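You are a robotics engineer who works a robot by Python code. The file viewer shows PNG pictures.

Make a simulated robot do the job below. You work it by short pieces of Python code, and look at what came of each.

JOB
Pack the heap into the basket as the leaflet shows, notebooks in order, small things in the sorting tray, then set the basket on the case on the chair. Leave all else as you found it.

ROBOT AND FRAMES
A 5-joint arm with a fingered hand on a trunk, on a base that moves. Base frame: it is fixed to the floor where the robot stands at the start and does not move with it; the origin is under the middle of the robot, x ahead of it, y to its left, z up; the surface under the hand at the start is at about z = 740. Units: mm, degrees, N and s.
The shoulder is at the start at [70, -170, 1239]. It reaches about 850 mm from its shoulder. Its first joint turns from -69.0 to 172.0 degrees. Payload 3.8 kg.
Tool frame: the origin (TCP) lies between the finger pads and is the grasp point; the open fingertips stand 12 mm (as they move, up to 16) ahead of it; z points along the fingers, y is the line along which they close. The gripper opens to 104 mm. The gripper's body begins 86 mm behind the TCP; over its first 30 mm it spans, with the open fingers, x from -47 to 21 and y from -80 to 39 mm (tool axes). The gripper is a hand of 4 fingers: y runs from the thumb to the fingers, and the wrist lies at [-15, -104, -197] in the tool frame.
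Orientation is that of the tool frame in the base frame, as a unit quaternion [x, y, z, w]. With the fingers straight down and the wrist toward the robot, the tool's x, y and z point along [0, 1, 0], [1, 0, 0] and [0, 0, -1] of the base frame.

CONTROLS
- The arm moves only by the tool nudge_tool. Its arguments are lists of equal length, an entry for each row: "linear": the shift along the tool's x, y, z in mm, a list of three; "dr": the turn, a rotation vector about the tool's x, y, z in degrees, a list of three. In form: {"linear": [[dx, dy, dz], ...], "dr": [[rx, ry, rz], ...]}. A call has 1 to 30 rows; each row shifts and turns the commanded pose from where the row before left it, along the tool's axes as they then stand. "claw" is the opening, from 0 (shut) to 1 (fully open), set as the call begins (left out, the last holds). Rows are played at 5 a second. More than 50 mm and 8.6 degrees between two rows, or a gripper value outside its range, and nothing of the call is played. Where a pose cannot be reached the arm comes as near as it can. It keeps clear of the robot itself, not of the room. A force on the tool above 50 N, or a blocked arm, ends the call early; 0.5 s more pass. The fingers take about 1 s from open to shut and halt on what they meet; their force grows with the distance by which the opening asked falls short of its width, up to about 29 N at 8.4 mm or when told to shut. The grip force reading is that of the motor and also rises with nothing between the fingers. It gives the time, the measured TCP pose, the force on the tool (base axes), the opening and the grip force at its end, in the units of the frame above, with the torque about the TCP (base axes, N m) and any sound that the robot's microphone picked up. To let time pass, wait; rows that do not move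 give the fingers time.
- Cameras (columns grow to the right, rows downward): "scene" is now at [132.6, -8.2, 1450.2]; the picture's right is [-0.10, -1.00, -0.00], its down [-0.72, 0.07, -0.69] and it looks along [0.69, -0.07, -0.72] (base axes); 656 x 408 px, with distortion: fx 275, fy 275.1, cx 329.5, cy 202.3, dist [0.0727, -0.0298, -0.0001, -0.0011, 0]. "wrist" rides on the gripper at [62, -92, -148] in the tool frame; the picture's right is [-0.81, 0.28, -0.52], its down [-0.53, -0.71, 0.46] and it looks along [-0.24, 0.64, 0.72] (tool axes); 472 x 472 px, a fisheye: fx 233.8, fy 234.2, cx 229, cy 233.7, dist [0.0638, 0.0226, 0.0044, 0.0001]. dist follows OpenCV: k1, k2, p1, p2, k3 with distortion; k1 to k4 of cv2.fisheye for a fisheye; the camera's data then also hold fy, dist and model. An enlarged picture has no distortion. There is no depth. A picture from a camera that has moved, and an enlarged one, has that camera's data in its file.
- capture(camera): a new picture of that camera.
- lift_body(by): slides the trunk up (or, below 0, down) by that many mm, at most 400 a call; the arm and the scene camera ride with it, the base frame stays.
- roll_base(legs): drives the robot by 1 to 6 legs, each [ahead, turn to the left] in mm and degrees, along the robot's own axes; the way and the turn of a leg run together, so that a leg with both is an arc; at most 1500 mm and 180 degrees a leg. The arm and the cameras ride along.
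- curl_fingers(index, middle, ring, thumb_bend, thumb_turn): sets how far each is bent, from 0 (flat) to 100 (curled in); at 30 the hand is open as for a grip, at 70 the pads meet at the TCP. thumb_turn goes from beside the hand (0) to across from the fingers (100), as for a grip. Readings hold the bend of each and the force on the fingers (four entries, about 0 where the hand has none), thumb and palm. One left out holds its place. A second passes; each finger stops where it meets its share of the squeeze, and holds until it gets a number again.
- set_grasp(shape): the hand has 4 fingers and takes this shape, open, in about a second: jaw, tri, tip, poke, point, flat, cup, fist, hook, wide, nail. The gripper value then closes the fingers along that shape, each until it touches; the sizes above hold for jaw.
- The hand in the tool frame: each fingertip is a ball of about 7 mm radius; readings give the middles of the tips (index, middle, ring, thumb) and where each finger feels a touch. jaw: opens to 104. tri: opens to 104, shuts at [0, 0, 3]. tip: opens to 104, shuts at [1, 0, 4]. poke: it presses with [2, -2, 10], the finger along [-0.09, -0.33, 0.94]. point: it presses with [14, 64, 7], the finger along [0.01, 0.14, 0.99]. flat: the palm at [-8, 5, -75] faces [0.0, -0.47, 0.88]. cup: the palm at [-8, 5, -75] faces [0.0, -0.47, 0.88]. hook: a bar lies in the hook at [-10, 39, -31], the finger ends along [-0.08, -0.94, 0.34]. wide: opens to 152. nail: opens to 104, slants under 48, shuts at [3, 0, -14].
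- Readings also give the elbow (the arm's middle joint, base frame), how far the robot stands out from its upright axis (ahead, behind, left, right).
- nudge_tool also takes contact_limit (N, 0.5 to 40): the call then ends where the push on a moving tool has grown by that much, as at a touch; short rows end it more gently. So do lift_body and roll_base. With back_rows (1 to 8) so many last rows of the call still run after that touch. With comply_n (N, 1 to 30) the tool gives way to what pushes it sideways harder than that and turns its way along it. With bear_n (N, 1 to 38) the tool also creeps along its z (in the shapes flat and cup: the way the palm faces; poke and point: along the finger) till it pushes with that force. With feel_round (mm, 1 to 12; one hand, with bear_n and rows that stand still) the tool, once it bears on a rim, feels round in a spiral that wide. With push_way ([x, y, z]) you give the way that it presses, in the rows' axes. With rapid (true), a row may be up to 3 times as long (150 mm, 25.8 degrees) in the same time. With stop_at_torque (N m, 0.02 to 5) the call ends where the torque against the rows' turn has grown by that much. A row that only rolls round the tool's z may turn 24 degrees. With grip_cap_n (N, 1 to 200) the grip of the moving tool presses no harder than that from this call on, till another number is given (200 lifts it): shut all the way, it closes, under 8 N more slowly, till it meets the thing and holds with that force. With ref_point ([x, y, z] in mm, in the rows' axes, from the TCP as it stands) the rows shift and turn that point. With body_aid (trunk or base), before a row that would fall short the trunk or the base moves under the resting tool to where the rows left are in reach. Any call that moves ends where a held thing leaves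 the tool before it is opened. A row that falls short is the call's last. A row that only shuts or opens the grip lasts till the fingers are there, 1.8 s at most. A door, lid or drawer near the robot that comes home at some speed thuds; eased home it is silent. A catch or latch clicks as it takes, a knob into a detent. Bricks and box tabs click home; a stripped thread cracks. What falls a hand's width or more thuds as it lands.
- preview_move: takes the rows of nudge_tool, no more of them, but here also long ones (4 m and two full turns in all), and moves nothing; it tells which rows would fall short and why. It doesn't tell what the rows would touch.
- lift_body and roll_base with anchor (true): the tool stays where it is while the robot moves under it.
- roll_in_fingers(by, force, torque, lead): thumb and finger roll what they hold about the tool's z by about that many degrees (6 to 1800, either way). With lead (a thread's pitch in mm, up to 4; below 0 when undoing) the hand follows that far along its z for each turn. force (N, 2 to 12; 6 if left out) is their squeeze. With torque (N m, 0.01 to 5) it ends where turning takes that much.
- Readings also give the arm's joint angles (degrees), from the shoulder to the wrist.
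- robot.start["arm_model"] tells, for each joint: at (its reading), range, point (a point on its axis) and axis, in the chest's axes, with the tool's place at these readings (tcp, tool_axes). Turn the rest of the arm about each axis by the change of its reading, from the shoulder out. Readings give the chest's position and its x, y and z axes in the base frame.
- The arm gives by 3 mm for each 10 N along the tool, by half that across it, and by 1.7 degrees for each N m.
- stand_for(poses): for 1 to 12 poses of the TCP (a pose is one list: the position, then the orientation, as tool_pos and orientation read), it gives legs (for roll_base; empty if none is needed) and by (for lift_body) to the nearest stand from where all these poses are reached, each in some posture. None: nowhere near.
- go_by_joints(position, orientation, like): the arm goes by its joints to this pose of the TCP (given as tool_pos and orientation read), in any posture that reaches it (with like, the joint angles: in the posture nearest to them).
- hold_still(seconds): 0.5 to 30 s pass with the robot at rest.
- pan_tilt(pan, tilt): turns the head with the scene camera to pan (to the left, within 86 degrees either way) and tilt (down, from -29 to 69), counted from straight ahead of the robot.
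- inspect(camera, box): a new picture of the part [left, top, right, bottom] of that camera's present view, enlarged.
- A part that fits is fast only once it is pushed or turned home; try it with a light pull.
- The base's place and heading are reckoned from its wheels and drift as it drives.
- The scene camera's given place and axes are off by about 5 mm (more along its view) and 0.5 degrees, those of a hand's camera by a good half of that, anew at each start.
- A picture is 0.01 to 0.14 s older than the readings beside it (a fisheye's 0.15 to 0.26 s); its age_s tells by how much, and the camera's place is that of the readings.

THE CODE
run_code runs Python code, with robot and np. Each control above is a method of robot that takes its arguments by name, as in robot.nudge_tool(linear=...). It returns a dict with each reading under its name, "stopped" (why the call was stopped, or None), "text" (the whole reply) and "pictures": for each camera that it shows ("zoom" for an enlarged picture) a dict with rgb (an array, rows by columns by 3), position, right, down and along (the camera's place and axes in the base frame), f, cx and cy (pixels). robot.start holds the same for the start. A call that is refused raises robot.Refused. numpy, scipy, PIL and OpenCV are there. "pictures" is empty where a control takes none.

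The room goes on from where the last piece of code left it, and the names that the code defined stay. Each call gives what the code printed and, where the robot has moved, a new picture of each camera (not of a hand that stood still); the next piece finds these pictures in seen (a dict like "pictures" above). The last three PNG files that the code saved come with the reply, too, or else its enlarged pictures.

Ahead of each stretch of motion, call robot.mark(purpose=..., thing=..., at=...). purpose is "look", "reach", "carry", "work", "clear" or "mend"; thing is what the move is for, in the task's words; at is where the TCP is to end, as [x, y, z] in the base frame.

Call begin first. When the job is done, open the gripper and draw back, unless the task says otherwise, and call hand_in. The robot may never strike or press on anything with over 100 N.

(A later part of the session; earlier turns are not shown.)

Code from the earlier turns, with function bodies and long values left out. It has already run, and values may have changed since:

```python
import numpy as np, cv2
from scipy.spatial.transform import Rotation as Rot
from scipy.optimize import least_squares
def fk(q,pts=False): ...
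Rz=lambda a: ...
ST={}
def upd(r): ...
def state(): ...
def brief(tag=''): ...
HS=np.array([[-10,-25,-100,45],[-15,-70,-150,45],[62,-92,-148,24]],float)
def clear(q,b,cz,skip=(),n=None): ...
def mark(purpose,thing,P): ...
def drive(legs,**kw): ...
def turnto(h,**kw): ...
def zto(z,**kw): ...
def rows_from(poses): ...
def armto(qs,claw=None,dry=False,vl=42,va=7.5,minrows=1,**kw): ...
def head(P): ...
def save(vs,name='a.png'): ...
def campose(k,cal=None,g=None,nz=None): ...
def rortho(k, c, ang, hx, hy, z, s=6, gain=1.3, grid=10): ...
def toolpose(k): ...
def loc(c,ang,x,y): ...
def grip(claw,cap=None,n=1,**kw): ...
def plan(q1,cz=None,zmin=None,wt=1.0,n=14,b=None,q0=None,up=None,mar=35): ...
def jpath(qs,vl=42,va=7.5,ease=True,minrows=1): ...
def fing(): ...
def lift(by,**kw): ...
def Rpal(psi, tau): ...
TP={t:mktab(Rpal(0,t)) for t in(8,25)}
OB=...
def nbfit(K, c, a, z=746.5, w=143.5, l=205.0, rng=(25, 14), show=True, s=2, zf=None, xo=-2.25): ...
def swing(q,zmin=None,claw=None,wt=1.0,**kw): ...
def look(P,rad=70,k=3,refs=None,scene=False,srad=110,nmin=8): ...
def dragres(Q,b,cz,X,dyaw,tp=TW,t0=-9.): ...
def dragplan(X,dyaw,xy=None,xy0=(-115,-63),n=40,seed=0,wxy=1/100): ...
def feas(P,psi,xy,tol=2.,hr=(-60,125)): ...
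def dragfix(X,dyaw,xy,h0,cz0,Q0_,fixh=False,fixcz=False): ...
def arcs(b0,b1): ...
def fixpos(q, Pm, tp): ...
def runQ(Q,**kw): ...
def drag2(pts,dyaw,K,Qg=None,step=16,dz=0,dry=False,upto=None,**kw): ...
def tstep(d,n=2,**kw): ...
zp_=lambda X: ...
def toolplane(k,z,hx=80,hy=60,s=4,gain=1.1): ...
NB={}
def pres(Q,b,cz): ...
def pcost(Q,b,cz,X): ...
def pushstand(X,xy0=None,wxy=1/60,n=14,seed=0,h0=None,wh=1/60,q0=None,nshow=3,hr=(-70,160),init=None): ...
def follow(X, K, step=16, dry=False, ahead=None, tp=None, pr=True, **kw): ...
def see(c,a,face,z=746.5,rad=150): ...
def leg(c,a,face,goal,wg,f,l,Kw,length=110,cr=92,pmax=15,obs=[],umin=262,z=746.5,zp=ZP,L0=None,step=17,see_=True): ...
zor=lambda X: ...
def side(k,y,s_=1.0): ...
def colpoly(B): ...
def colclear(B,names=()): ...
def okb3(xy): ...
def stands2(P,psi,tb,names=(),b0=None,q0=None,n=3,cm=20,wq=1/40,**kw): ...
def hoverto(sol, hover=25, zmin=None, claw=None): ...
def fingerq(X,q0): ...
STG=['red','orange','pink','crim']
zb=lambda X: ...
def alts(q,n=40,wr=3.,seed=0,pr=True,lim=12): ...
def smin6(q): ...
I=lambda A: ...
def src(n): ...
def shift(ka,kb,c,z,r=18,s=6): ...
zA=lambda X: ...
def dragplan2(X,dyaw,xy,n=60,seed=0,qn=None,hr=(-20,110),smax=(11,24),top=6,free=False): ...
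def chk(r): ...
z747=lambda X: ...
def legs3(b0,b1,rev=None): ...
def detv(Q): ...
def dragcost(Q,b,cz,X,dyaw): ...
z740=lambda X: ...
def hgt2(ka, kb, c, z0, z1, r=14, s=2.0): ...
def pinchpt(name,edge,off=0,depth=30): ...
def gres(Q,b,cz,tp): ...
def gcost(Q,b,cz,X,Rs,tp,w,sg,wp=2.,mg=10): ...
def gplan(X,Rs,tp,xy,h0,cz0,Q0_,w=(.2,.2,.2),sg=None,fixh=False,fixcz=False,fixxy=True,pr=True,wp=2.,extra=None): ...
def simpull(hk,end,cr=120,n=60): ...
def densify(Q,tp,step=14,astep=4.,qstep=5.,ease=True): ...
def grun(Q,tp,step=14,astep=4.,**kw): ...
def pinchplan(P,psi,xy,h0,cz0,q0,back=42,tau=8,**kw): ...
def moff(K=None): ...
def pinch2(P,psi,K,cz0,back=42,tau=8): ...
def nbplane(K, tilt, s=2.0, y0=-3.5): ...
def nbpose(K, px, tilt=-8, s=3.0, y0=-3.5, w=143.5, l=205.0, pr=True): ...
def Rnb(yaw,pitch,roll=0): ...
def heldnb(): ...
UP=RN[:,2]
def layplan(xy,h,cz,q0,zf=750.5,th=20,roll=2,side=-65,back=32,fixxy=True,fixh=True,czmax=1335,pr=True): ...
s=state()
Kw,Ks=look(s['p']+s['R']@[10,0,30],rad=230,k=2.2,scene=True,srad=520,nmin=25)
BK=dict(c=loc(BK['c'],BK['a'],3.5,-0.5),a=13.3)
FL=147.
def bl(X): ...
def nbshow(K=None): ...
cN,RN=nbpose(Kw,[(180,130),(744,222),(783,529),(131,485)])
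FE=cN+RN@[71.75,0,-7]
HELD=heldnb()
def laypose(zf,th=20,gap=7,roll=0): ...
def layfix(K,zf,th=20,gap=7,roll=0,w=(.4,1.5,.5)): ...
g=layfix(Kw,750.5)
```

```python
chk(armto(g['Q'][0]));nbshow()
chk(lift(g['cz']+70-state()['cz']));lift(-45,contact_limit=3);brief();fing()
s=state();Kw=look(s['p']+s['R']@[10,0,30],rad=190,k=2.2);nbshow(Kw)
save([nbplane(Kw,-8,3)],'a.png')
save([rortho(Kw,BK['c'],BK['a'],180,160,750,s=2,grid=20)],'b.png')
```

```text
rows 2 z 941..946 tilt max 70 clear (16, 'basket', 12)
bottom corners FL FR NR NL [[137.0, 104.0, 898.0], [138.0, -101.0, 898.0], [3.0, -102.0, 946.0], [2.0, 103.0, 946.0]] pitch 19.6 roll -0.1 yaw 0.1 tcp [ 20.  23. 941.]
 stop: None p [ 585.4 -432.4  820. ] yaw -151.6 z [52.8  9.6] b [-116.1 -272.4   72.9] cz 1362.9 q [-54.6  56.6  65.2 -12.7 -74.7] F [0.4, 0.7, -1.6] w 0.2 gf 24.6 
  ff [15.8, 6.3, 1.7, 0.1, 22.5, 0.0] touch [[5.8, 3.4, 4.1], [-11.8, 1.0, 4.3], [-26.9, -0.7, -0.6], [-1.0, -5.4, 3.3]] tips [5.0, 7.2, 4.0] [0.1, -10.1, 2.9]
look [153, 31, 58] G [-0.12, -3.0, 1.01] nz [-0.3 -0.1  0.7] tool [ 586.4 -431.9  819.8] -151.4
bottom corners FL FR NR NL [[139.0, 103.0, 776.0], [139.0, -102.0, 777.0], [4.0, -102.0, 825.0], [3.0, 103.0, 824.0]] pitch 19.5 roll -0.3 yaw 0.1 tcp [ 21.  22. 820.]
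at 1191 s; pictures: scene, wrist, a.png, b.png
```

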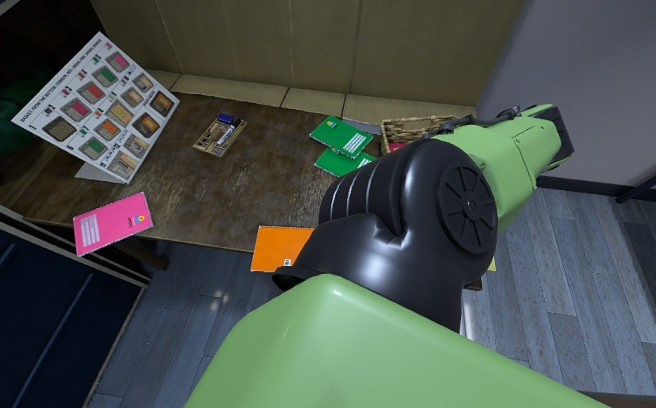

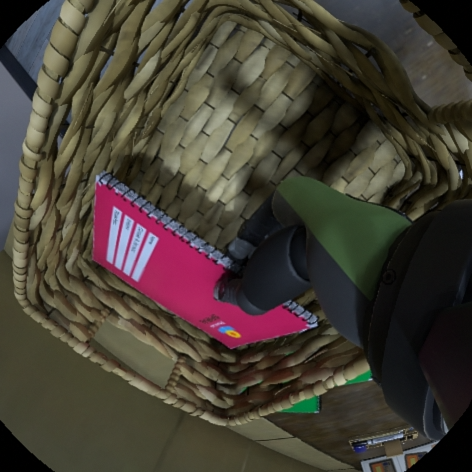

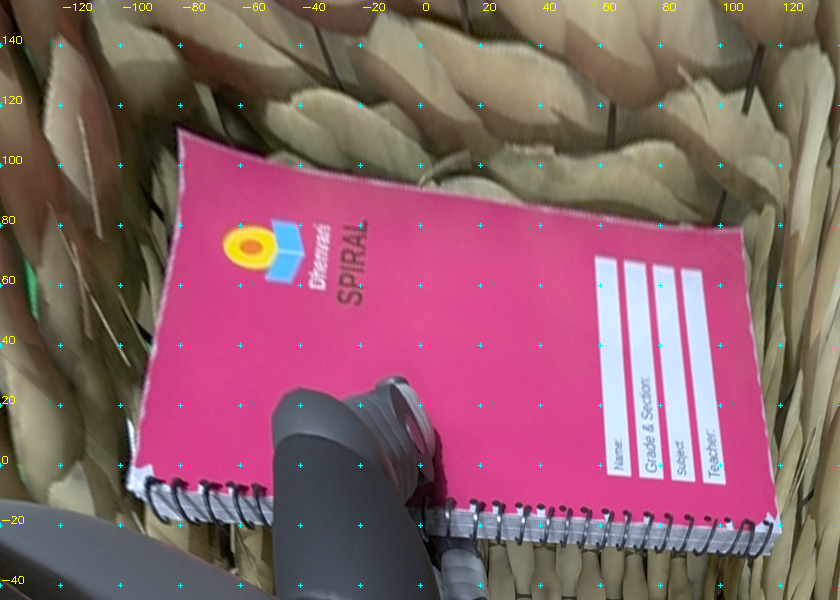

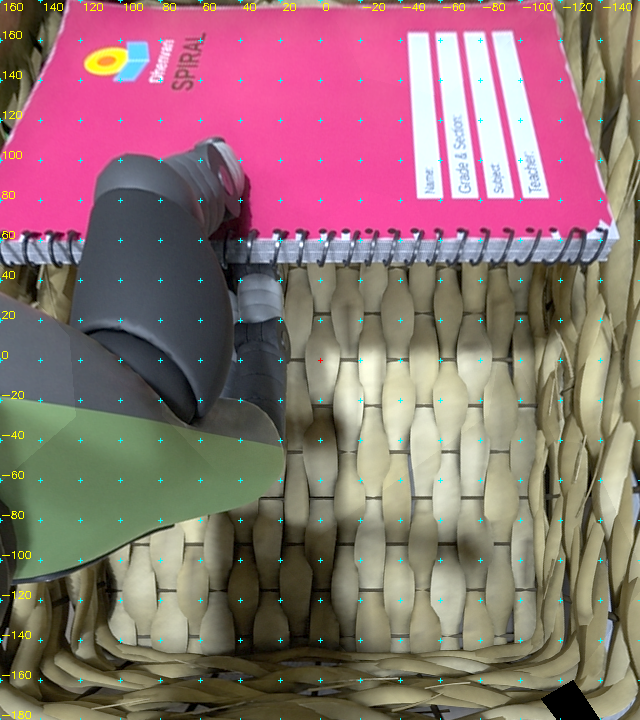

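```python
lift(-31,contact_limit=3);brief();fing();print(ST['r']['fingertips'],ST['r'].get('finger bends'),[k for k in ST['r'] if k not in('pictures','text')])
s=state();Kw=look(s['p']+s['R']@[10,0,30],rad=190,k=2.2);nbshow(Kw)
save([nbplane(Kw,-8,3)],'a.png')
```

```text
stop: None p [ 586.  -431.4  789.2] yaw -151.8 z [52.8  9.4] b [-117.2 -272.1   72.9] cz 1332.6 q [-54.4  56.5  65.1 -12.7 -74.8] F [0.2, 0.5, -0.9] w 0.3 gf 24.5 
  ff [16.2, 5.6, 1.3, 0.0, 22.5, 0.0] touch [[6.2, 2.8, 4.2], [-10.6, 1.1, 2.4], [-26.5, 0.2, -0.4], [0.7, -4.9, 2.4]] tips [5.0, 7.2, 4.0] [0.1, -10.1, 2.9]
[[5.0, 7.2, 4.0], [-10.3, 5.9, 3.3], [-28.0, 5.3, 0.0], [0.1, -10.1, 2.9]] None ['stopped', 'clock', 'tool_pos', 'orientation', 'force', 'moment', 'gripper_width', 'gripper_force', 'shape', 'bend', 'finger forces', 'fingertips', 'touch', 'joint angles', 'elbow', 'trunk travel left (down, up)', 'robot x, y, heading', 'stands out', 'chest position', 'chest axes', 'head pan, tilt', 'stops so far']
look [70, 11, 36] G [-0.13, -3.02, 1.04] nz [ 0.4  0.5 -0.9] tool [ 587.  -431.3  788.7] -151.3
bottom corners FL FR NR NL [[139.0, 103.0, 745.0], [140.0, -102.0, 746.0], [5.0, -102.0, 794.0], [4.0, 103.0, 793.0]] pitch 19.5 roll -0.3 yaw 0.1 tcp [ 22.  23. 789.]
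at 1194 s; pictures: scene, wrist, a.png
```

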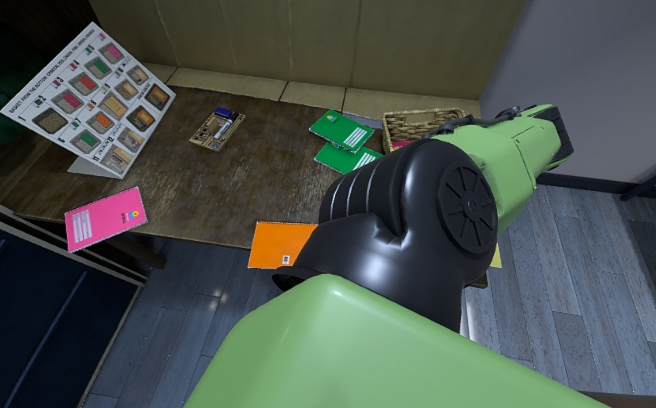

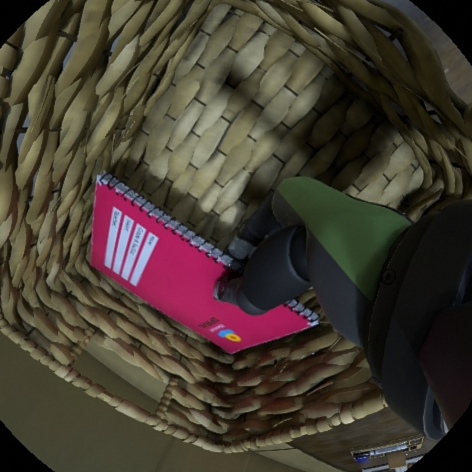

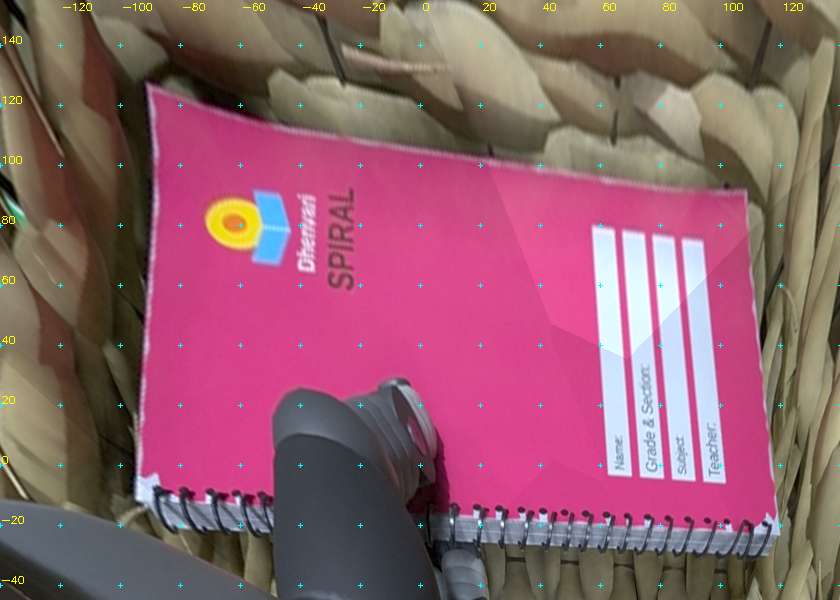

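```python
cN,RN=nbpose(Kw,[(146,82),(746,190),(779,530),(135,489)],pr=False);nbshow(Kw);print(ST['r']['bend'])
mark('clear','crimson notebook',state()['p']+Rz(BK['a'])@[-35,-65,0])
upd(robot.curl_fingers(thumb_bend=50));brief();fing();print(ST['r']['bend'],ST['r']['fingertips'])
s=state();Kw=look(s['p']+s['R']@[10,0,30],rad=190,k=2.2)
save([nbplane(Kw,-8,3)],'a.png')
```

```text
bottom corners FL FR NR NL [[141.0, 105.0, 752.0], [144.0, -100.0, 750.0], [7.0, -102.0, 791.0], [3.0, 103.0, 793.0]] pitch 16.5 roll 0.5 yaw 1.1 tcp [ 22.  23. 789.]
[70.0, 70.0, 71.0, 68.0, 100.0]
 stop: None p [ 586.4 -431.   788.9] yaw -151.5 z [52.8  9.6] b [-117.1 -272.1   72.9] cz 1332.6 q [-54.3  56.4  64.9 -12.7 -75. ] F [0.8, -0.6, -1.5] w 26.5 gf 0.3 
  ff [0.5, 0.2, 0.0, 0.0, 0.0, 0.0] touch [[6.5, 1.6, 4.9], None, None, None] tips [5.5, 7.3, 5.3] [-2.7, -32.5, 3.0]
[67.0, 70.0, 71.0, 58.0, 100.0] [[5.5, 7.3, 5.3], [-10.2, 6.3, 3.9], [-27.6, 5.5, -0.8], [-2.7, -32.5, 3.0]]
look [58, 8, 31] G [-0.1, -3.05, 1.06] nz [ 0.4  0.4 -0.8] tool [ 587.5 -431.3  788.6] -151.1
at 1195 s; pictures: scene, wrist, a.png
```

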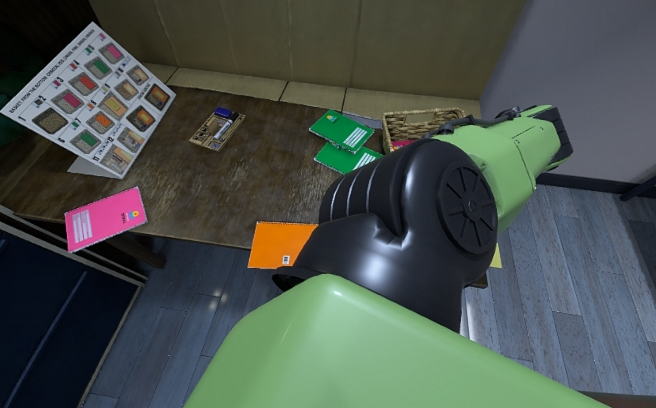

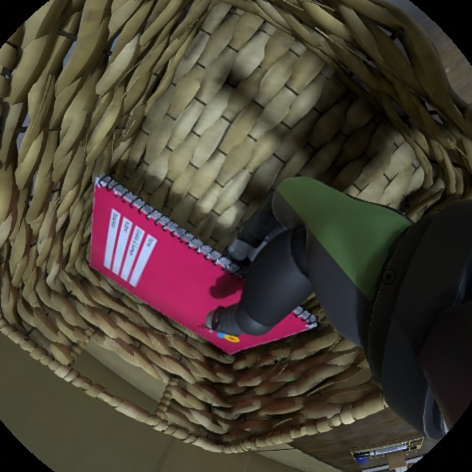

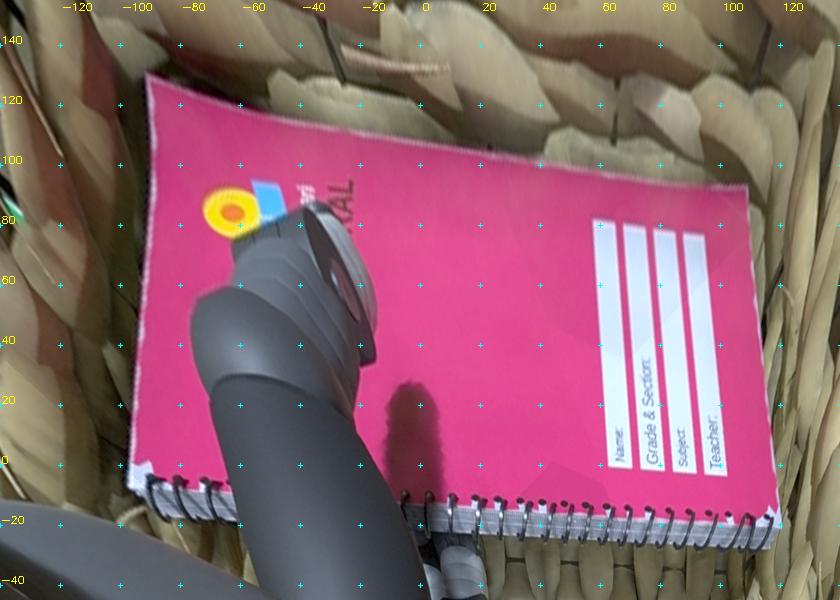

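```python
def withdraw(pts,tp=(0,7,4.),w=(.25,.1,.25),dry=False,**kw):
    s=state();pm,Rm=fk(s['q']);C=Rz(s['b'][2]);R0=C@Rm;tp=np.array(tp,float);x0=C@pm+[s['b'][0],s['b'][1],s['cz']]+R0@tp
    X=np.array([x0+Rz(BK['a'])@np.array(p,float) for p in pts])
    g=gplan(X,[R0]*len(X),tp,s['b'][:2],s['b'][2],s['cz'],s['q'],w=w,fixh=True,fixcz=True,sg=np.sign(detv(s['q'][None])[0]),extra=lambda Q,b,cz:(Q[0]-s['q'])/10)
    if not dry: return grun(g['Q'],tp,**kw)
print(HS)
withdraw([(-1,-10,0),(-15,-40,2),(-29,-68,4),(-42,-76,4)],dry=True)
r=withdraw([(-1,-10,0),(-15,-40,2),(-29,-68,4),(-42,-76,4)],step=10,contact_limit=5);fing()
s=state();Kw=look(np.r_[loc(BK['c'],BK['a'],40,0),760],rad=150,k=2.2)
save([rortho(Kw,BK['c'],BK['a'],180,160,758,s=2.5,grid=20)],'b.png')
```

```text
[[ -10.  -25. -100.   45.]
 [ -15.  -70. -150.   45.]
 [  62.  -92. -148.   24.]]
c2.2 b [-117.  -272.2   72.9] cz1333 q0 [-54.  56.  64. -12. -75.] q1 [-59.  54.  65. -20. -68.] err 0.0 rot0 [ 0.  1. -0.] rot1 [-1. 13. -1.] max [ 1. 13.  1.] det -9..-5 s27/72
c2.2 b [-117.  -272.2   72.9] cz1333 q0 [-54.  56.  64. -12. -75.] q1 [-59.  54.  65. -20. -68.] err 0.0 rot0 [ 0.  1. -0.] rot1 [-1. 13. -1.] max [ 1. 13.  1.] det -9..-5 s27/72
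rows 11 dq end [ 0.   0.1  0.1 -0.  -0. ]
 stop: None p [ 564.1 -513.   793. ] yaw -149.4 z [54.  -2.8] b [-117.2 -272.1   72.9] cz 1332.6 q [-58.7  54.2  65.2 -20.4 -67.6] F [0.2, 0.2, 0.7] w 25.8 gf 0.0 
  ff [0.0, 0.1, 0.1, 0.0, 0.1, 0.1] touch None tips [5.8, 7.2, 4.8] [-2.7, -32.5, 3.0]
look [0, 0, 0] G [-0.1, -3.05, 1.06] nz [0. 0. 0.] tool [ 564.1 -513.3  792.8] -149.5
at 1199 s; pictures: scene, wrist, b.png
```

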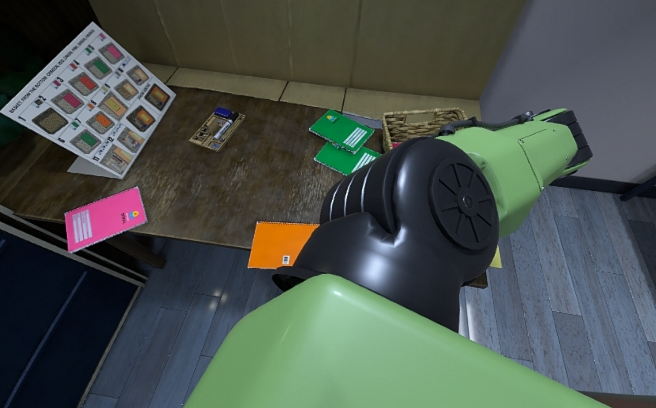

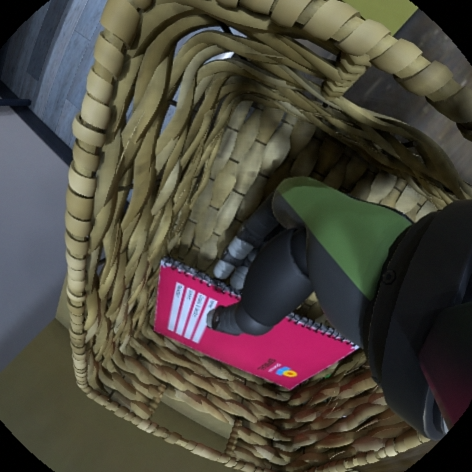

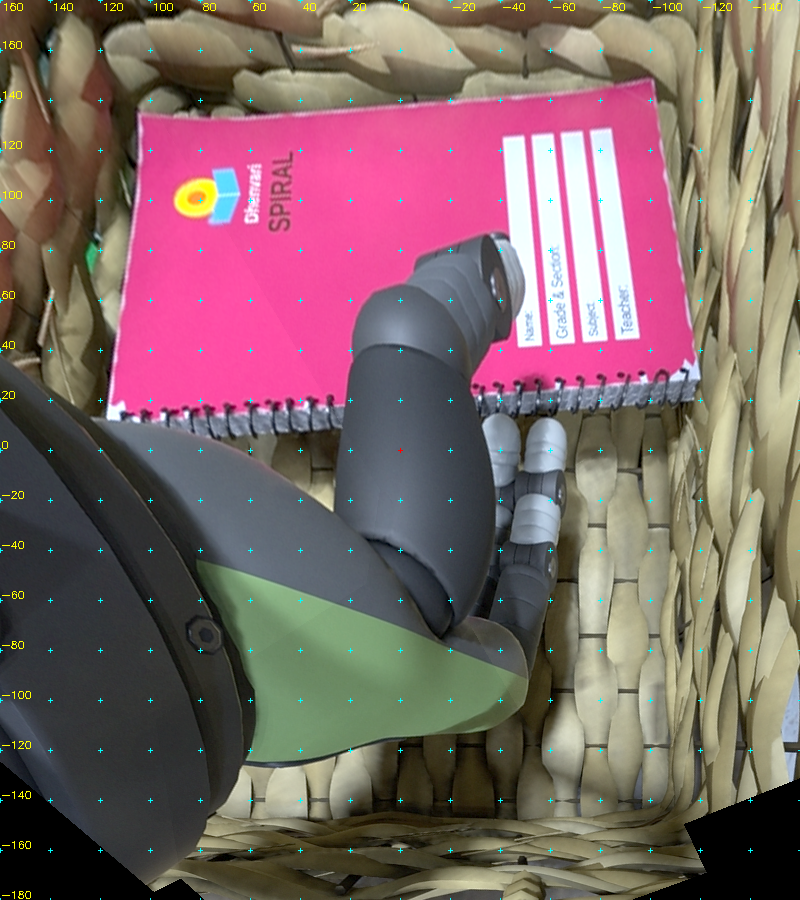

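```python
def nbposeB(K,px,z,s=2.5,hx=180,hy=160,w=143.5,l=205.):
    # px: FL, FR, NR, NL corners of the top cover in a basket-aligned rortho at height z
    pc=campose(K)[0];M=np.array([[w/2,l/2,0],[w/2,-l/2,0],[-w/2,-l/2,0],[-w/2,l/2,0]]);D=[];I=[]
    for i,p in enumerate(px):
        if p is None: continue
        P=np.r_[loc(BK['c'],BK['a'],hx-p[1]/s,hy-p[0]/s),z];D.append((P-pc)/np.linalg.norm(P-pc));I.append(i)
    R0=Rz(BK['a']);c0=np.r_[loc(BK['c'],BK['a'],72,0),z]
    def f(x):
        X=M[I]@(R0@Rot.from_rotvec(x[3:]/100).as_matrix()).T+c0+x[:3]-pc;return (X/np.linalg.norm(X,axis=1)[:,None]-D).ravel()*200
    r=least_squares(f,np.zeros(6));x=r.x;R=Rot.from_rotvec(x[3:]/100).as_matrix();X=M@(R0@R).T+c0+x[:3]
    print('res %.2f'%np.sqrt(2*r.cost),'top corners FL FR NR NL',np.round(bl(X),1).tolist(),'pitch %.1f roll %.1f yaw %.1f'%(-np.degrees(np.arcsin(R[2,0])),np.degrees(np.arcsin(R[2,1])),np.degrees(np.arctan2(R[1,0],R[0,0]))));return bl(X)
nbposeB(Kw,[(141,114),(653,80),(698,376),(107,413)],758)
pt,Rt=toolpose(Kw);print('tips',[np.round(bl(pt+Rt@np.array(t))).tolist() for t in ST['r']['fingertips']])
```

```text
res 0.55 top corners FL FR NR NL [[134.9, 103.2, 758.3], [150.0, -101.3, 756.3], [9.1, -111.9, 781.2], [-6.0, 92.5, 783.2]] pitch 10.0 roll 0.5 yaw 4.3
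tips [[-19.0, -59.0, 786.0], [-16.0, -44.0, 784.0], [-16.0, -26.0, 782.0], [-4.0, -46.0, 821.0]]
at 1199 s; pictures: none, as the robot has not moved
```

```python
def handto(pts,R,tp=(0,7,4.),w=(.25,.1,.25),K=None,dry=False,**kw):
    # pts: basket-frame places for tool point tp
    s=state();dp,dR=moff(K);tp=np.array(tp,float);X=np.array([np.r_[loc(BK['c'],BK['a'],p[0],p[1]),p[2]] for p in pts])-dp
    g=gplan(X,[dR.T@R]*len(X),tp,s['b'][:2],s['b'][2],s['cz'],s['q'],w=w,fixh=True,fixcz=True,sg=np.sign(detv(s['q'][None])[0]),extra=lambda Q,b,cz:(Q[0]-s['q'])/20)
    return g if dry else grun(g['Q'],tp,**kw)
mark('mend','crimson notebook',np.r_[loc(BK['c'],BK['a'],-2,35),786])
RH=Rpal(BK['a'],22)
chk(handto([(-21,-15,783),(-20,30,781)],RH,K=Kw,step=16))
r=handto([(-10,35,780),(0,37,779)],RH,step=5,contact_limit=3);fing()
Kw=look(np.r_[loc(BK['c'],BK['a'],40,0),760],rad=150,k=2.2)
save([rortho(Kw,BK['c'],BK['a'],180,160,758,s=2.5,grid=20)],'b.png')
```

```text
c3.5 b [-117.2 -272.1   72.9] cz1333 q0 [-59.  56.  72. -24. -62.] q1 [-59.  57.  78. -27. -64.] err 0.0 rot0 [ 1. 16. -2.] rot1 [ 1. 12. -1.] max [ 1. 16.  2.] det -5..-5 s26/68
rows 7 dq end [ 0.1 -0.2  0.3 -0.5 -0.2]
 stop: None p [ 541.4 -432.8  788.4] yaw -162.6 z [53.6 -0.1] b [-117.1 -272.1   72.9] cz 1332.6 q [-58.7  56.4  77.8 -27.7 -63.7] F [0.1, 1.1, -0.2] w 26.4 gf 0.0 
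c1.2 b [-117.1 -272.1   72.9] cz1333 q0 [-58.  57.  75. -24. -65.] q1 [-57.  57.  73. -19. -67.] err 0.0 rot0 [ 1. 10. -1.] rot1 [ 0.  7. -1.] max [ 1. 10.  1.] det -9..-6 s19/44
rows 6 dq end [ 0.1  0.1 -0.2 -0.1  0.3]
 stop: None p [ 563.5 -422.   787.6] yaw -165.2 z [53.2  4.8] b [-117.1 -272.1   72.9] cz 1332.6 q [-57.1  57.3  72.5 -19.  -66.2] F [0.9, -0.9, -0.1] w 26.4 gf 0.1 
  ff [0.0, 0.0, 0.0, 0.1, 0.0, 0.0] touch None tips [5.8, 7.2, 4.8] [-2.7, -32.5, 3.0]
look [0, 0, 0] G [-0.1, -3.05, 1.06] nz [0. 0. 0.] tool [ 563.7 -422.6  787.7] -165.3
at 1202 s; pictures: scene, wrist, b.png
```

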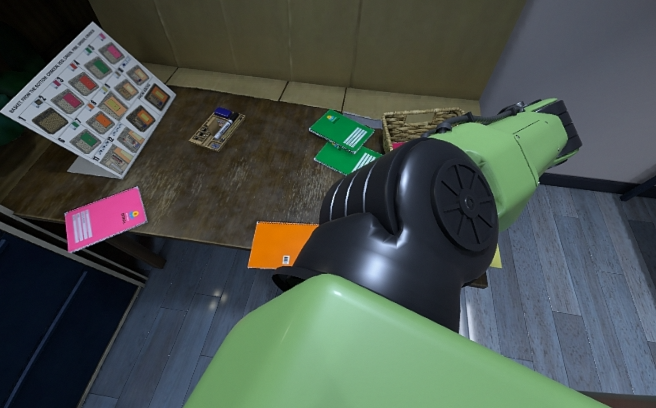

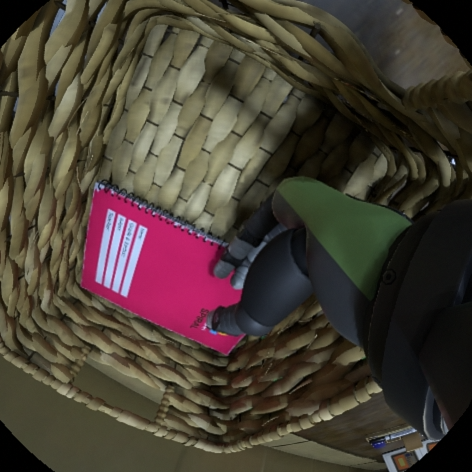

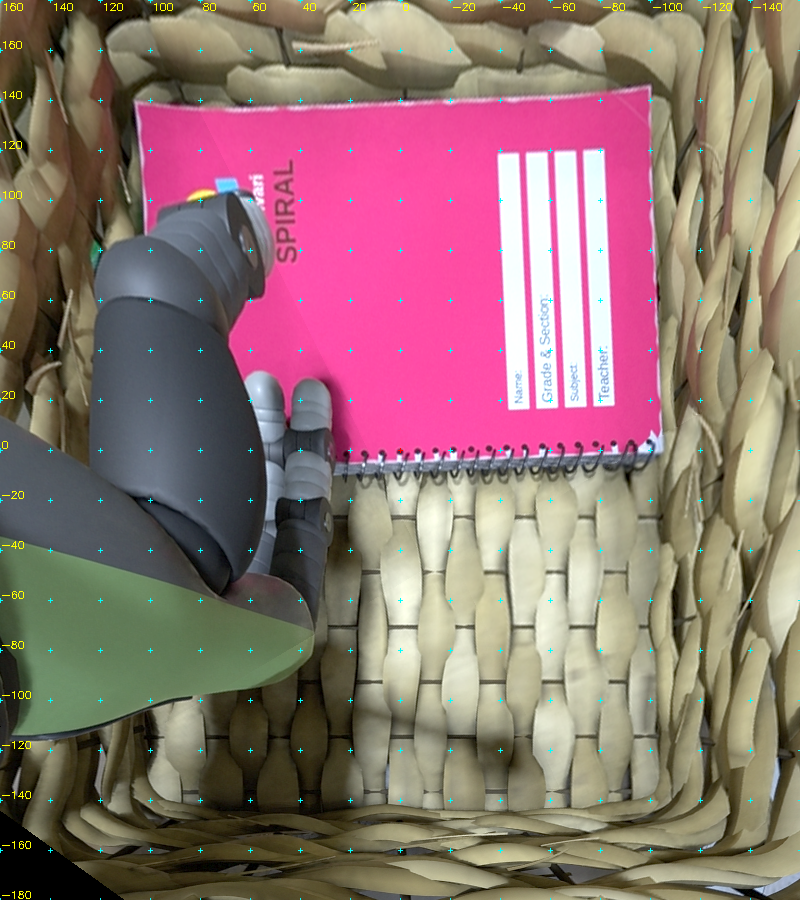

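```python
mark('clear','crimson notebook',state()['p']+[0,0,150])
chk(lift(1484-state()['cz']));brief()
STG.remove('crim');OB.pop('crim');HELD=[[0,40,-10,16],[-25,40,-10,16],[0,-35,0,12]]
s=state();Kw=look(np.r_[loc(BK['c'],BK['a'],-80,60),760],rad=250,k=2.2)
save([rortho(Kw,BK['c'],BK['a'],180,160,758,s=2,grid=20)],'b.png')
for off in (0,15):
    Pr,psr=pinchpt('red','op',off,22);print(Pr,psr)
    S=stands2(Pr,psr,TP[8],STG,n=5)
```

```text
stop: None p [ 562.6 -423.2  938.8] yaw -165.2 z [53.1  4.9] b [-117.5 -272.9   72.9] cz 1483.0 q [-57.5  57.5  72.8 -19.1 -65.8] F [-0.2, -0.2, 0.5] w 26.4 gf 0.2 
look [22, 53, 0] G [-0.04, -2.9, 1.05] nz [-0.1  0.2 -0.8] tool [ 562.7 -422.8  937.3] -164.9
[ 201.9 -322.5  743.2] 30.742950491645843
   c7.5 b [-252 -681  101] q [-40  60 126 -86 -69] cz1128 mg18 s6/18 cl129 col332
   c7.8 b [-278 -751  112] q [-38  55 102 -70 -66] cz1207 mg28 s6/21 cl170 col368
   c8.1 b [-296 -842  117] q [-20  48  74 -57 -78] cz1259 mg46 s6/24 cl170 col418
   c8.4 b [-284 -825  102] q [ -8  45  98 -79 -98] cz1148 mg36 s7/26 cl146 col393
   c8.6 b [  1 143  25] q [ -50   35   34   63 -149] cz1308 mg16 s6/21 cl170 col158
[ 194.2 -309.6  743.2] 30.742950491645843
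   c7.6 b [-257 -697  102] q [-33  55 122 -87 -76] cz1133 mg22 s5/20 cl136 col340
   c8.0 b [-273 -782  110] q [-26  50  98 -73 -78] cz1200 mg40 s4/22 cl176 col376
   c8.1 b [-304 -829  117] q [-20  48  74 -57 -78] cz1259 mg46 s6/24 cl177 col419
   c8.4 b [-250 -745  121] q [-46  55 102 -72 -54] cz1222 mg20 s7/20 cl177 col325
   c8.6 b [-268 -750   96] q [ -10   45  118  -93 -100] cz1089 mg22 s8/25 cl76 col356
at 1204 s; pictures: scene, wrist, b.png
```

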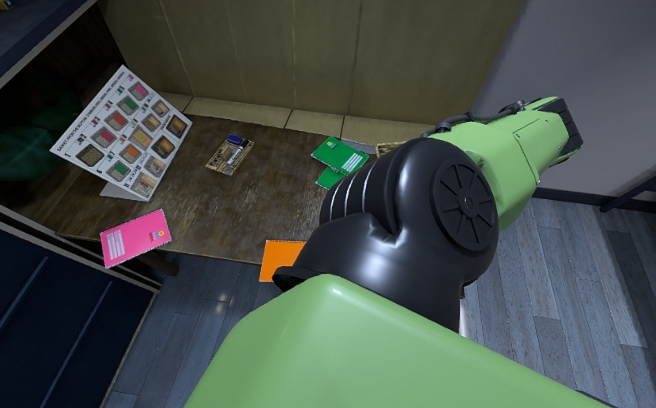

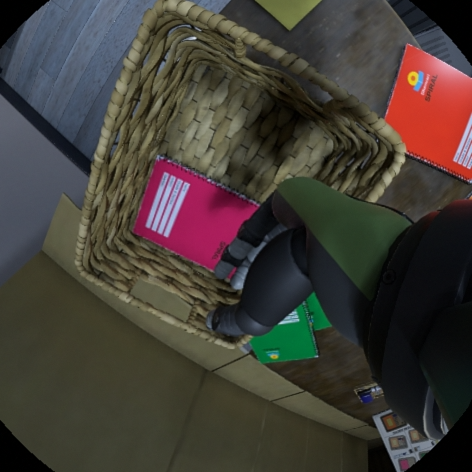

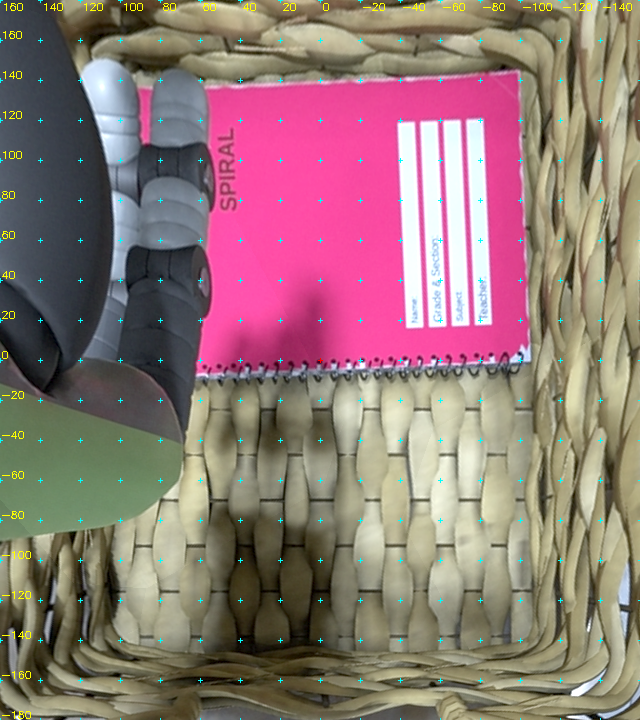

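```python
Pr,psr=pinchpt('red','op',12,20)
s=state();xyr=s['b'][:2]-432*np.array([np.cos(np.radians(s['b'][2])),np.sin(np.radians(s['b'][2]))])
sr=pinchplan(Pr,psr,xyr,101,1130,[-36,57,124,-86,-73.],fixh=True);print(colclear(np.array([sr['b']]),STG),min(clear(q,sr['b'],sr['cz'],n=8) for q in sr['Q']))
mark('reach','red notebook',Pr)
upd(robot.set_grasp(shape='tri'));print(ST['r']['fingertips'],ST['r']['bend'])
chk(swing(sr['Q'][0],zmin=938,wt=0.,claw=0.45));brief();print(ST['r']['fingertips'],ST['r']['bend'])
chk(drive([[-432,0],[0,101-s['b'][2]]]));chk(zto(840));brief()
head([500,-300,740])
Kw,Ks=look([240,-300,745],rad=130,k=2.5,scene=True,srad=520,nmin=25);brief()
c_,a_=nbfit(Kw,*NB['red'])
```

```text
c0.4 b [-244.6 -685.6  101. ] cz1114 q0 [-34.  51. 134. -96. -78.] q1 [-34.  56. 128. -91. -75.] err 0.0 rot0 [-4. -0.  0.] rot1 [ 0.  0. -0.] max [4. 0. 0.] det 9..10 s5/21
[326.2] (115, 'basket', 3)
[[7.1, 56.4, 5.3], [-9.1, 55.1, 4.2], [-24.7, -8.7, -53.6], [-0.8, -58.3, 2.8]] [32.0, 33.0, 94.0, 35.0, 98.0]
rows 11 z 939..1111 tilt max 80 clear (15, 'basket', 12)
 stop: None p [ 401.7 -152.2 1111.9] yaw -179.6 z [56.   3.3] b [-118.6 -273.4   72.9] cz 1482.1 q [-34.5  51.3 134.4 -95.9 -78.3] F [0.8, -0.8, 0.7] w 46.8 gf 0.1 
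[[7.9, 30.2, 4.1], [-9.1, 29.7, 4.1], [-25.2, -6.9, -54.6], [-0.2, -30.3, 3.0]] [52.0, 52.0, 95.0, 51.0, 100.0]
 stop: None p [ 163.3 -331.7  838.8] yaw -151.8 z [48.1 28.8] b [-242.3 -678.4  100.3] cz 1210.7 q [-34.4  51.3 134.4 -95.9 -78.4] F [0.2, 0.6, 0.2] w 46.8 gf 0.0 
look [142, 884, 47, 379, 0, 531] G [1.02, -3.82, 0.85] nz [-0.8 -0.6 -0.2] tool [ 163.  -332.9  839.7] -151.9
 stop: None p [ 163.4 -333.5  838.4] yaw -152.3 z [48.1 28.6] b [-243.7 -678.5  100.1] cz 1211.1 q [-34.5  51.3 134.3 -95.7 -78.4] F [-0.4, -0.3, -0.4] w 46.8 gf 0.1 
nbfit [ 247.2 -296.2] 30.3 score 0.53
at 1217 s; pictures: scene, wrist, a.png
```

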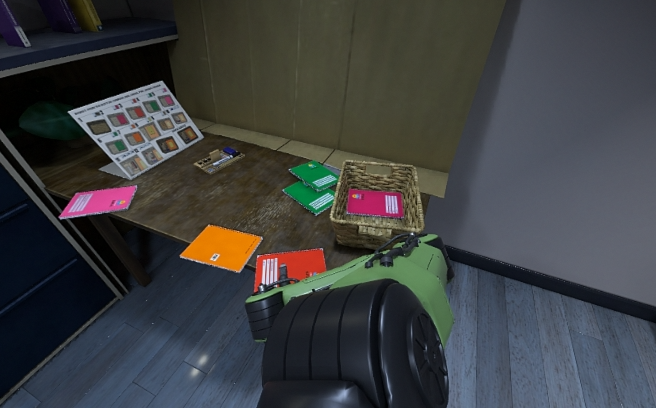

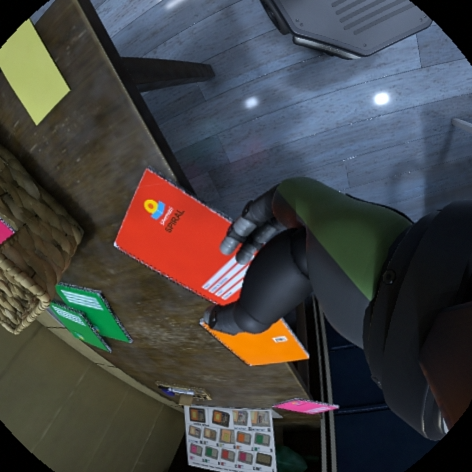

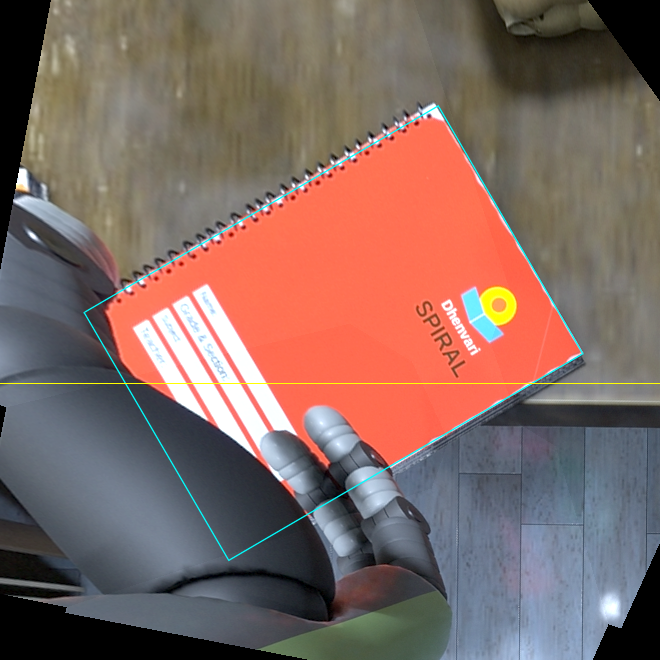

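```python
def dopinch(name,thing,edge,off,depth,K,cz0,cap=22):
    P,psi=pinchpt(name,edge,off,depth);g=pinch2(P,psi,K,cz0,back=depth+19)
    ix=P+Rpal(psi,8)@[8,7,4];print('index to desk edge %.1f'%(221.3+.012*ix[1]-ix[0]-7))
    chk(armto(g['Q'][0]));chk(lift(g['cz']+42-state()['cz']));chk(lift(-42,contact_limit=3.5))
    K=look(P,rad=60,k=3.5);pt,Rt=toolpose(K);print([np.round(Rz(-psi)@(pt+Rt@np.array(t)-P),1).tolist() for t in ST['r']['fingertips']])
    chk(grun(g['Q'][1:],np.zeros(3),contact_limit=4))
    grip(0,cap=cap,n=5);brief();fing()
    mark('carry',thing,np.r_[loc(BK['c'],BK['a'],22,10),795])
    chk(lift(80));brief();fing();s=state()
    K=look(s['p']+s['R']@[10,0,50],rad=130,k=2.5);save([nbplane(K,-8,3)],'a.png');return K
NB['red']=(c_,a_)
Kw=dopinch('red','red notebook','op',12,20,Kw,1114)
```

```text
c0.4 b [-243.7 -678.5  100.1] cz1110 q0 [-33.  50. 135. -98. -80.] q1 [-34.  56. 129. -92. -76.] err 0.0 rot0 [-4.  0.  0.] rot1 [ 0.  0. -0.] max [4. 0. 0.] det 9..10 s5/21
index to desk edge 9.3
rows 2 z 840..846 tilt max 78 clear (89, 'desk', 12)
look [0, 0, 0] G [1.02, -3.82, 0.85] nz [0. 0. 0.] tool [ 161.9 -332.4  743.9] -150.1
[[-40.2, -8.2, -29.7], [-40.0, 8.8, -29.2], [-89.8, 25.1, 18.8], [-28.7, -0.1, 29.7]]
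rows 5 dq end [ 0.6 -0.6 -0.2 -0.5 -0.7]
 stop: None p [ 194.4 -313.8  744.7] yaw -149.3 z [49.1 28.4] b [-243.9 -677.2  100.1] cz 1111.3 q [-33.8  55.6 129.2 -92.9 -76.3] F [-0.9, -0.8, -1.1] w 46.8 gf 0.1 
 stop: None p [ 194.6 -313.7  744.5] yaw -150.6 z [49.1 28.4] b [-244.  -677.2  100.1] cz 1111.3 q [-33.8  55.6 129.2 -92.7 -76.1] F [-0.4, -0.1, 0.1] w 1.5 gf 22.2 
  ff [10.6, 10.9, 0.1, 0.1, 20.7, 0.0] touch [[9.9, 2.0, 3.6], [-6.1, 1.7, 2.7], None, [1.3, -4.8, 2.6]] tips [10.3, 6.2, 3.1] [1.1, -10.9, 2.1]
 stop: None p [ 194.2 -312.1  823.7] yaw -150.6 z [49.1 28.4] b [-243.9 -677.3  100.1] cz 1189.2 q [-33.9  55.7 129.3 -92.7 -76. ] F [-0.2, 0.3, -1.4] w 0.4 gf 22.7 
  ff [10.8, 10.9, 0.0, 0.0, 20.5, 0.1] touch [[10.6, 1.9, 4.3], [-5.5, 1.0, 4.1], None, [2.5, -7.1, 2.2]] tips [11.3, 5.5, 3.9] [3.3, -11.0, 3.1]
look [146, 60, 64] G [1.08, -4.16, 0.82] nz [-0.3 -0.6  0. ] tool [ 194.3 -312.2  823.6] -150.0
at 1229 s; pictures: scene, wrist, a.png
```

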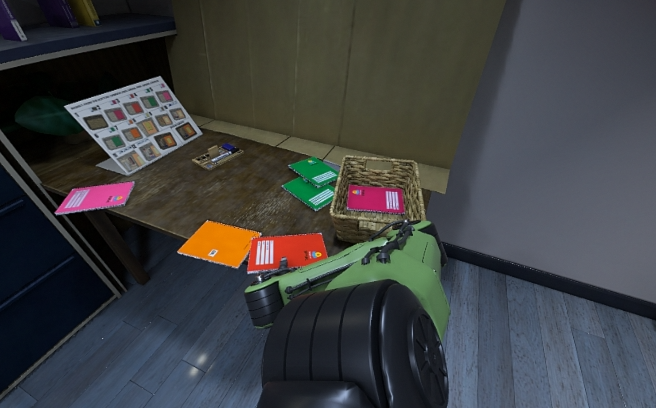

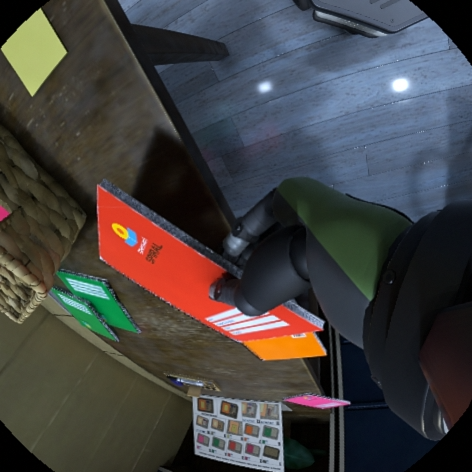

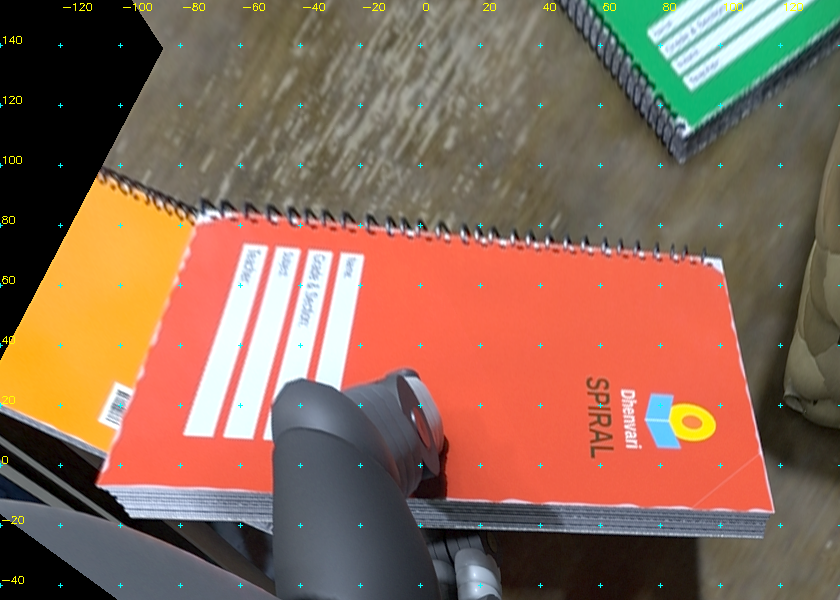

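```python
def setnb(K,px,**kw):
    global cN,RN,FE,HELD,UP
    cN,RN=nbpose(K,px,**kw);FE=cN+RN@[71.75,0,-7];HELD=heldnb();UP=RN[:,2]
    print('in hand',np.round(cN,1),np.round(np.degrees(Rot.from_matrix(RN.T@np.c_[[0,0,1],[-1,0,0],[0,-1,0]]).as_rotvec()),1))
setnb(Kw,[(199,208),(720,257),(774,512),(96,486)])
def layplan(xy,h,cz,q0,zf=750.5,th=20,roll=0,side=-60,back=34,fixxy=True,fixh=True,czmax=1335,pr=True,gap=10):
    Xl,Rl=laypose(zf,th,gap,roll);P0=Xl-Rl@FE;d=Rz(BK['a'])@[-back,side,0]
    X=np.array([P0,P0+d/2,P0+d]);w=np.array([[.6,1.5,.6],[.2,.12,.25],[.2,.08,.25]])
    g=gplan(X,[Rl]*3,np.zeros(3),np.array(xy,float),h,cz,q0,w=w,fixxy=fixxy,fixh=fixh,pr=pr,extra=lambda Q,b,cz:[max(0,cz-czmax)/3])
    Wh,Rw=gres(g['Q'][:1],g['b'],1484,np.zeros(3));print('   lowest at top',round(min((Wh[0]+Rw[0]@np.array(h[:3]))[2]-h[3] for h in HELD)),'tcp z %.0f'%P0[2]);return g
for th_ in (17,20):
  for h in (68,72,76): layplan((-118,-273),h,1335,[-54,57,65,-12,-75.],zf=758,th=th_)
```

```text
res 0.51 corners D [[249.0, -172.0, 811.0], [358.0, -345.0, 797.0], [241.0, -422.0, 827.0], [132.0, -249.0, 841.0]] 
 pitch down 11.9 roll(right down) 4.0 yaw 33.1 tcp in nb [-50.6  14.5  -7. ]
in hand [12.2 -2.7 51.6] [-3.6 -3.9 -2.9]
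c7.4 b [-118. -273.   68.] cz1336 q0 [-49.  56.  66. -14. -80.] q1 [-53.  55.  66. -20. -71.] err 0.0 rot0 [-5.  0. -1.] rot1 [-6. 11. -1.] max [ 6. 11.  1.] det -8..-5 s23/58
   lowest at top 889 tcp z 794
c13.3 b [-118. -273.   72.] cz1337 q0 [-54.  56.  64. -12. -75.] q1 [-56.  54.  64. -19. -66.] err 0.1 rot0 [-7.  0. -2.] rot1 [-7. 13. -1.] max [ 7. 13.  2.] det -9..-5 s25/67
   lowest at top 883 tcp z 794
c20.5 b [-118. -273.   76.] cz1339 q0 [-57.  55.  62. -10. -71.] q1 [-58.  52.  62. -18. -62.] err 0.1 rot0 [-9.  1. -2.] rot1 [-7. 15. -0.] max [ 9. 15.  2.] det -10..-5 s27/76
   lowest at top 877 tcp z 794
c2.4 b [-118. -273.   68.] cz1336 q0 [-51.  58.  67. -14. -78.] q1 [-56.  57.  67. -18. -70.] err 0.0 rot0 [-3.  0. -0.] rot1 [-4. 10. -1.] max [ 4. 10.  1.] det -9..-7 s17/39
   lowest at top 896 tcp z 800
c6.4 b [-118. -273.   72.] cz1337 q0 [-55.  58.  65. -12. -73.] q1 [-58.  55.  66. -21. -65.] err 0.0 rot0 [-5.  0. -1.] rot1 [-4. 14. -1.] max [ 5. 14.  1.] det -11..-5 s27/69
   lowest at top 889 tcp z 800
c13.0 b [-118. -273.   76.] cz1340 q0 [-59.  57.  63. -10. -69.] q1 [-59.  53.  63. -19. -61.] err 0.1 rot0 [-6.  0. -2.] rot1 [-4. 15. -1.] max [ 6. 15.  2.] det -12..-5 s28/77
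   lowest at top 882 tcp z 800
at 1229 s; pictures: none, as the robot has not moved
```

```python
BL=np.array([-118,-273,68.])
def tobasket(zf,th=23,b=BL):
    chk(lift(1484-state()['cz']));fing()
    s=state()
    if np.hypot(*(s['b'][:2]-b[:2]))>25: chk(drive(legs3(s['b'],b)))
    s=state();g=layplan(s['b'][:2],b[2],1335,[-52,58,67,-14,-77.],zf=zf,th=th)
    W=plan(g['Q'][0],zmin=935,wt=1.5,up=UP,mar=20);t=robot.preview_move(**dict(zip(('linear','dr'),rows_from([fk(x) for x in jpath(np.vstack([s['q'],W]),35,6)]))))['text'];assert t.startswith('every row'),t
    chk(armto(W,vl=35,va=6));fing()
    if abs(state()['b'][2]-b[2])>3: chk(turnto(b[2]+.5))
    head([450,-100,740])
    s=state();K,Ks=look(s['p']+s['R']@[10,0,30],rad=230,k=2.2,scene=True,srad=520,nmin=25);brief()
    save([nbplane(K,-8,3)],'a.png')
    save([rortho(K,BK['c'],BK['a'],220,200,866,s=1.6,grid=20),rortho(K,BK['c'],BK['a'],220,200,750,s=1.6,grid=20)],'b.png');return K
Kw=tobasket(758)
```

```text
ff [10.9, 11.2, 0.0, 0.1, 20.7, 0.1] touch [[9.0, 1.5, 4.1], [-7.3, 1.2, 3.8], None, [2.0, -5.9, 2.3]] tips [8.7, 5.7, 3.7] [2.2, -10.9, 2.3]
legs [[0.0, -27.4], [424.7, 0.0], [0.0, -4.7]]
c0.8 b [-112.9 -276.9   68. ] cz1336 q0 [-54.  60.  70. -15. -75.] q1 [-57.  58.  70. -22. -68.] err 0.0 rot0 [-0.  0. -0.] rot1 [-1. 11. -1.] max [ 1. 11.  1.] det -10..-6 s23/53
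   lowest at top 901 tcp z 806
rows 15 z 953..1120 tilt max 91 clear (28, 'basket', 12)
  ff [9.8, 12.1, 0.1, 0.1, 20.7, 0.0] touch [[10.8, 2.0, 3.9], [-7.2, 1.7, 4.2], None, [1.4, -5.9, 2.5]] tips [9.9, 6.4, 4.4] [2.2, -10.9, 2.3]
look [7, 34, 112, 84, 0, 0] G [-4.81, 0.48, 1.6] nz [-0.1 -0.3 -1.7] tool [ 586.7 -440.7  951.6] -156.4
 stop: None p [ 587.6 -439.2  952.5] yaw -156.1 z [53.3  9.4] b [-115.1 -273.2   67.7] cz 1483.1 q [-53.9  60.2  69.9 -14.7 -74.6] F [-0.4, 0.8, -1.3] w 0.9 gf 21.9
at 1242 s; pictures: scene, wrist, a.png, b.png
```

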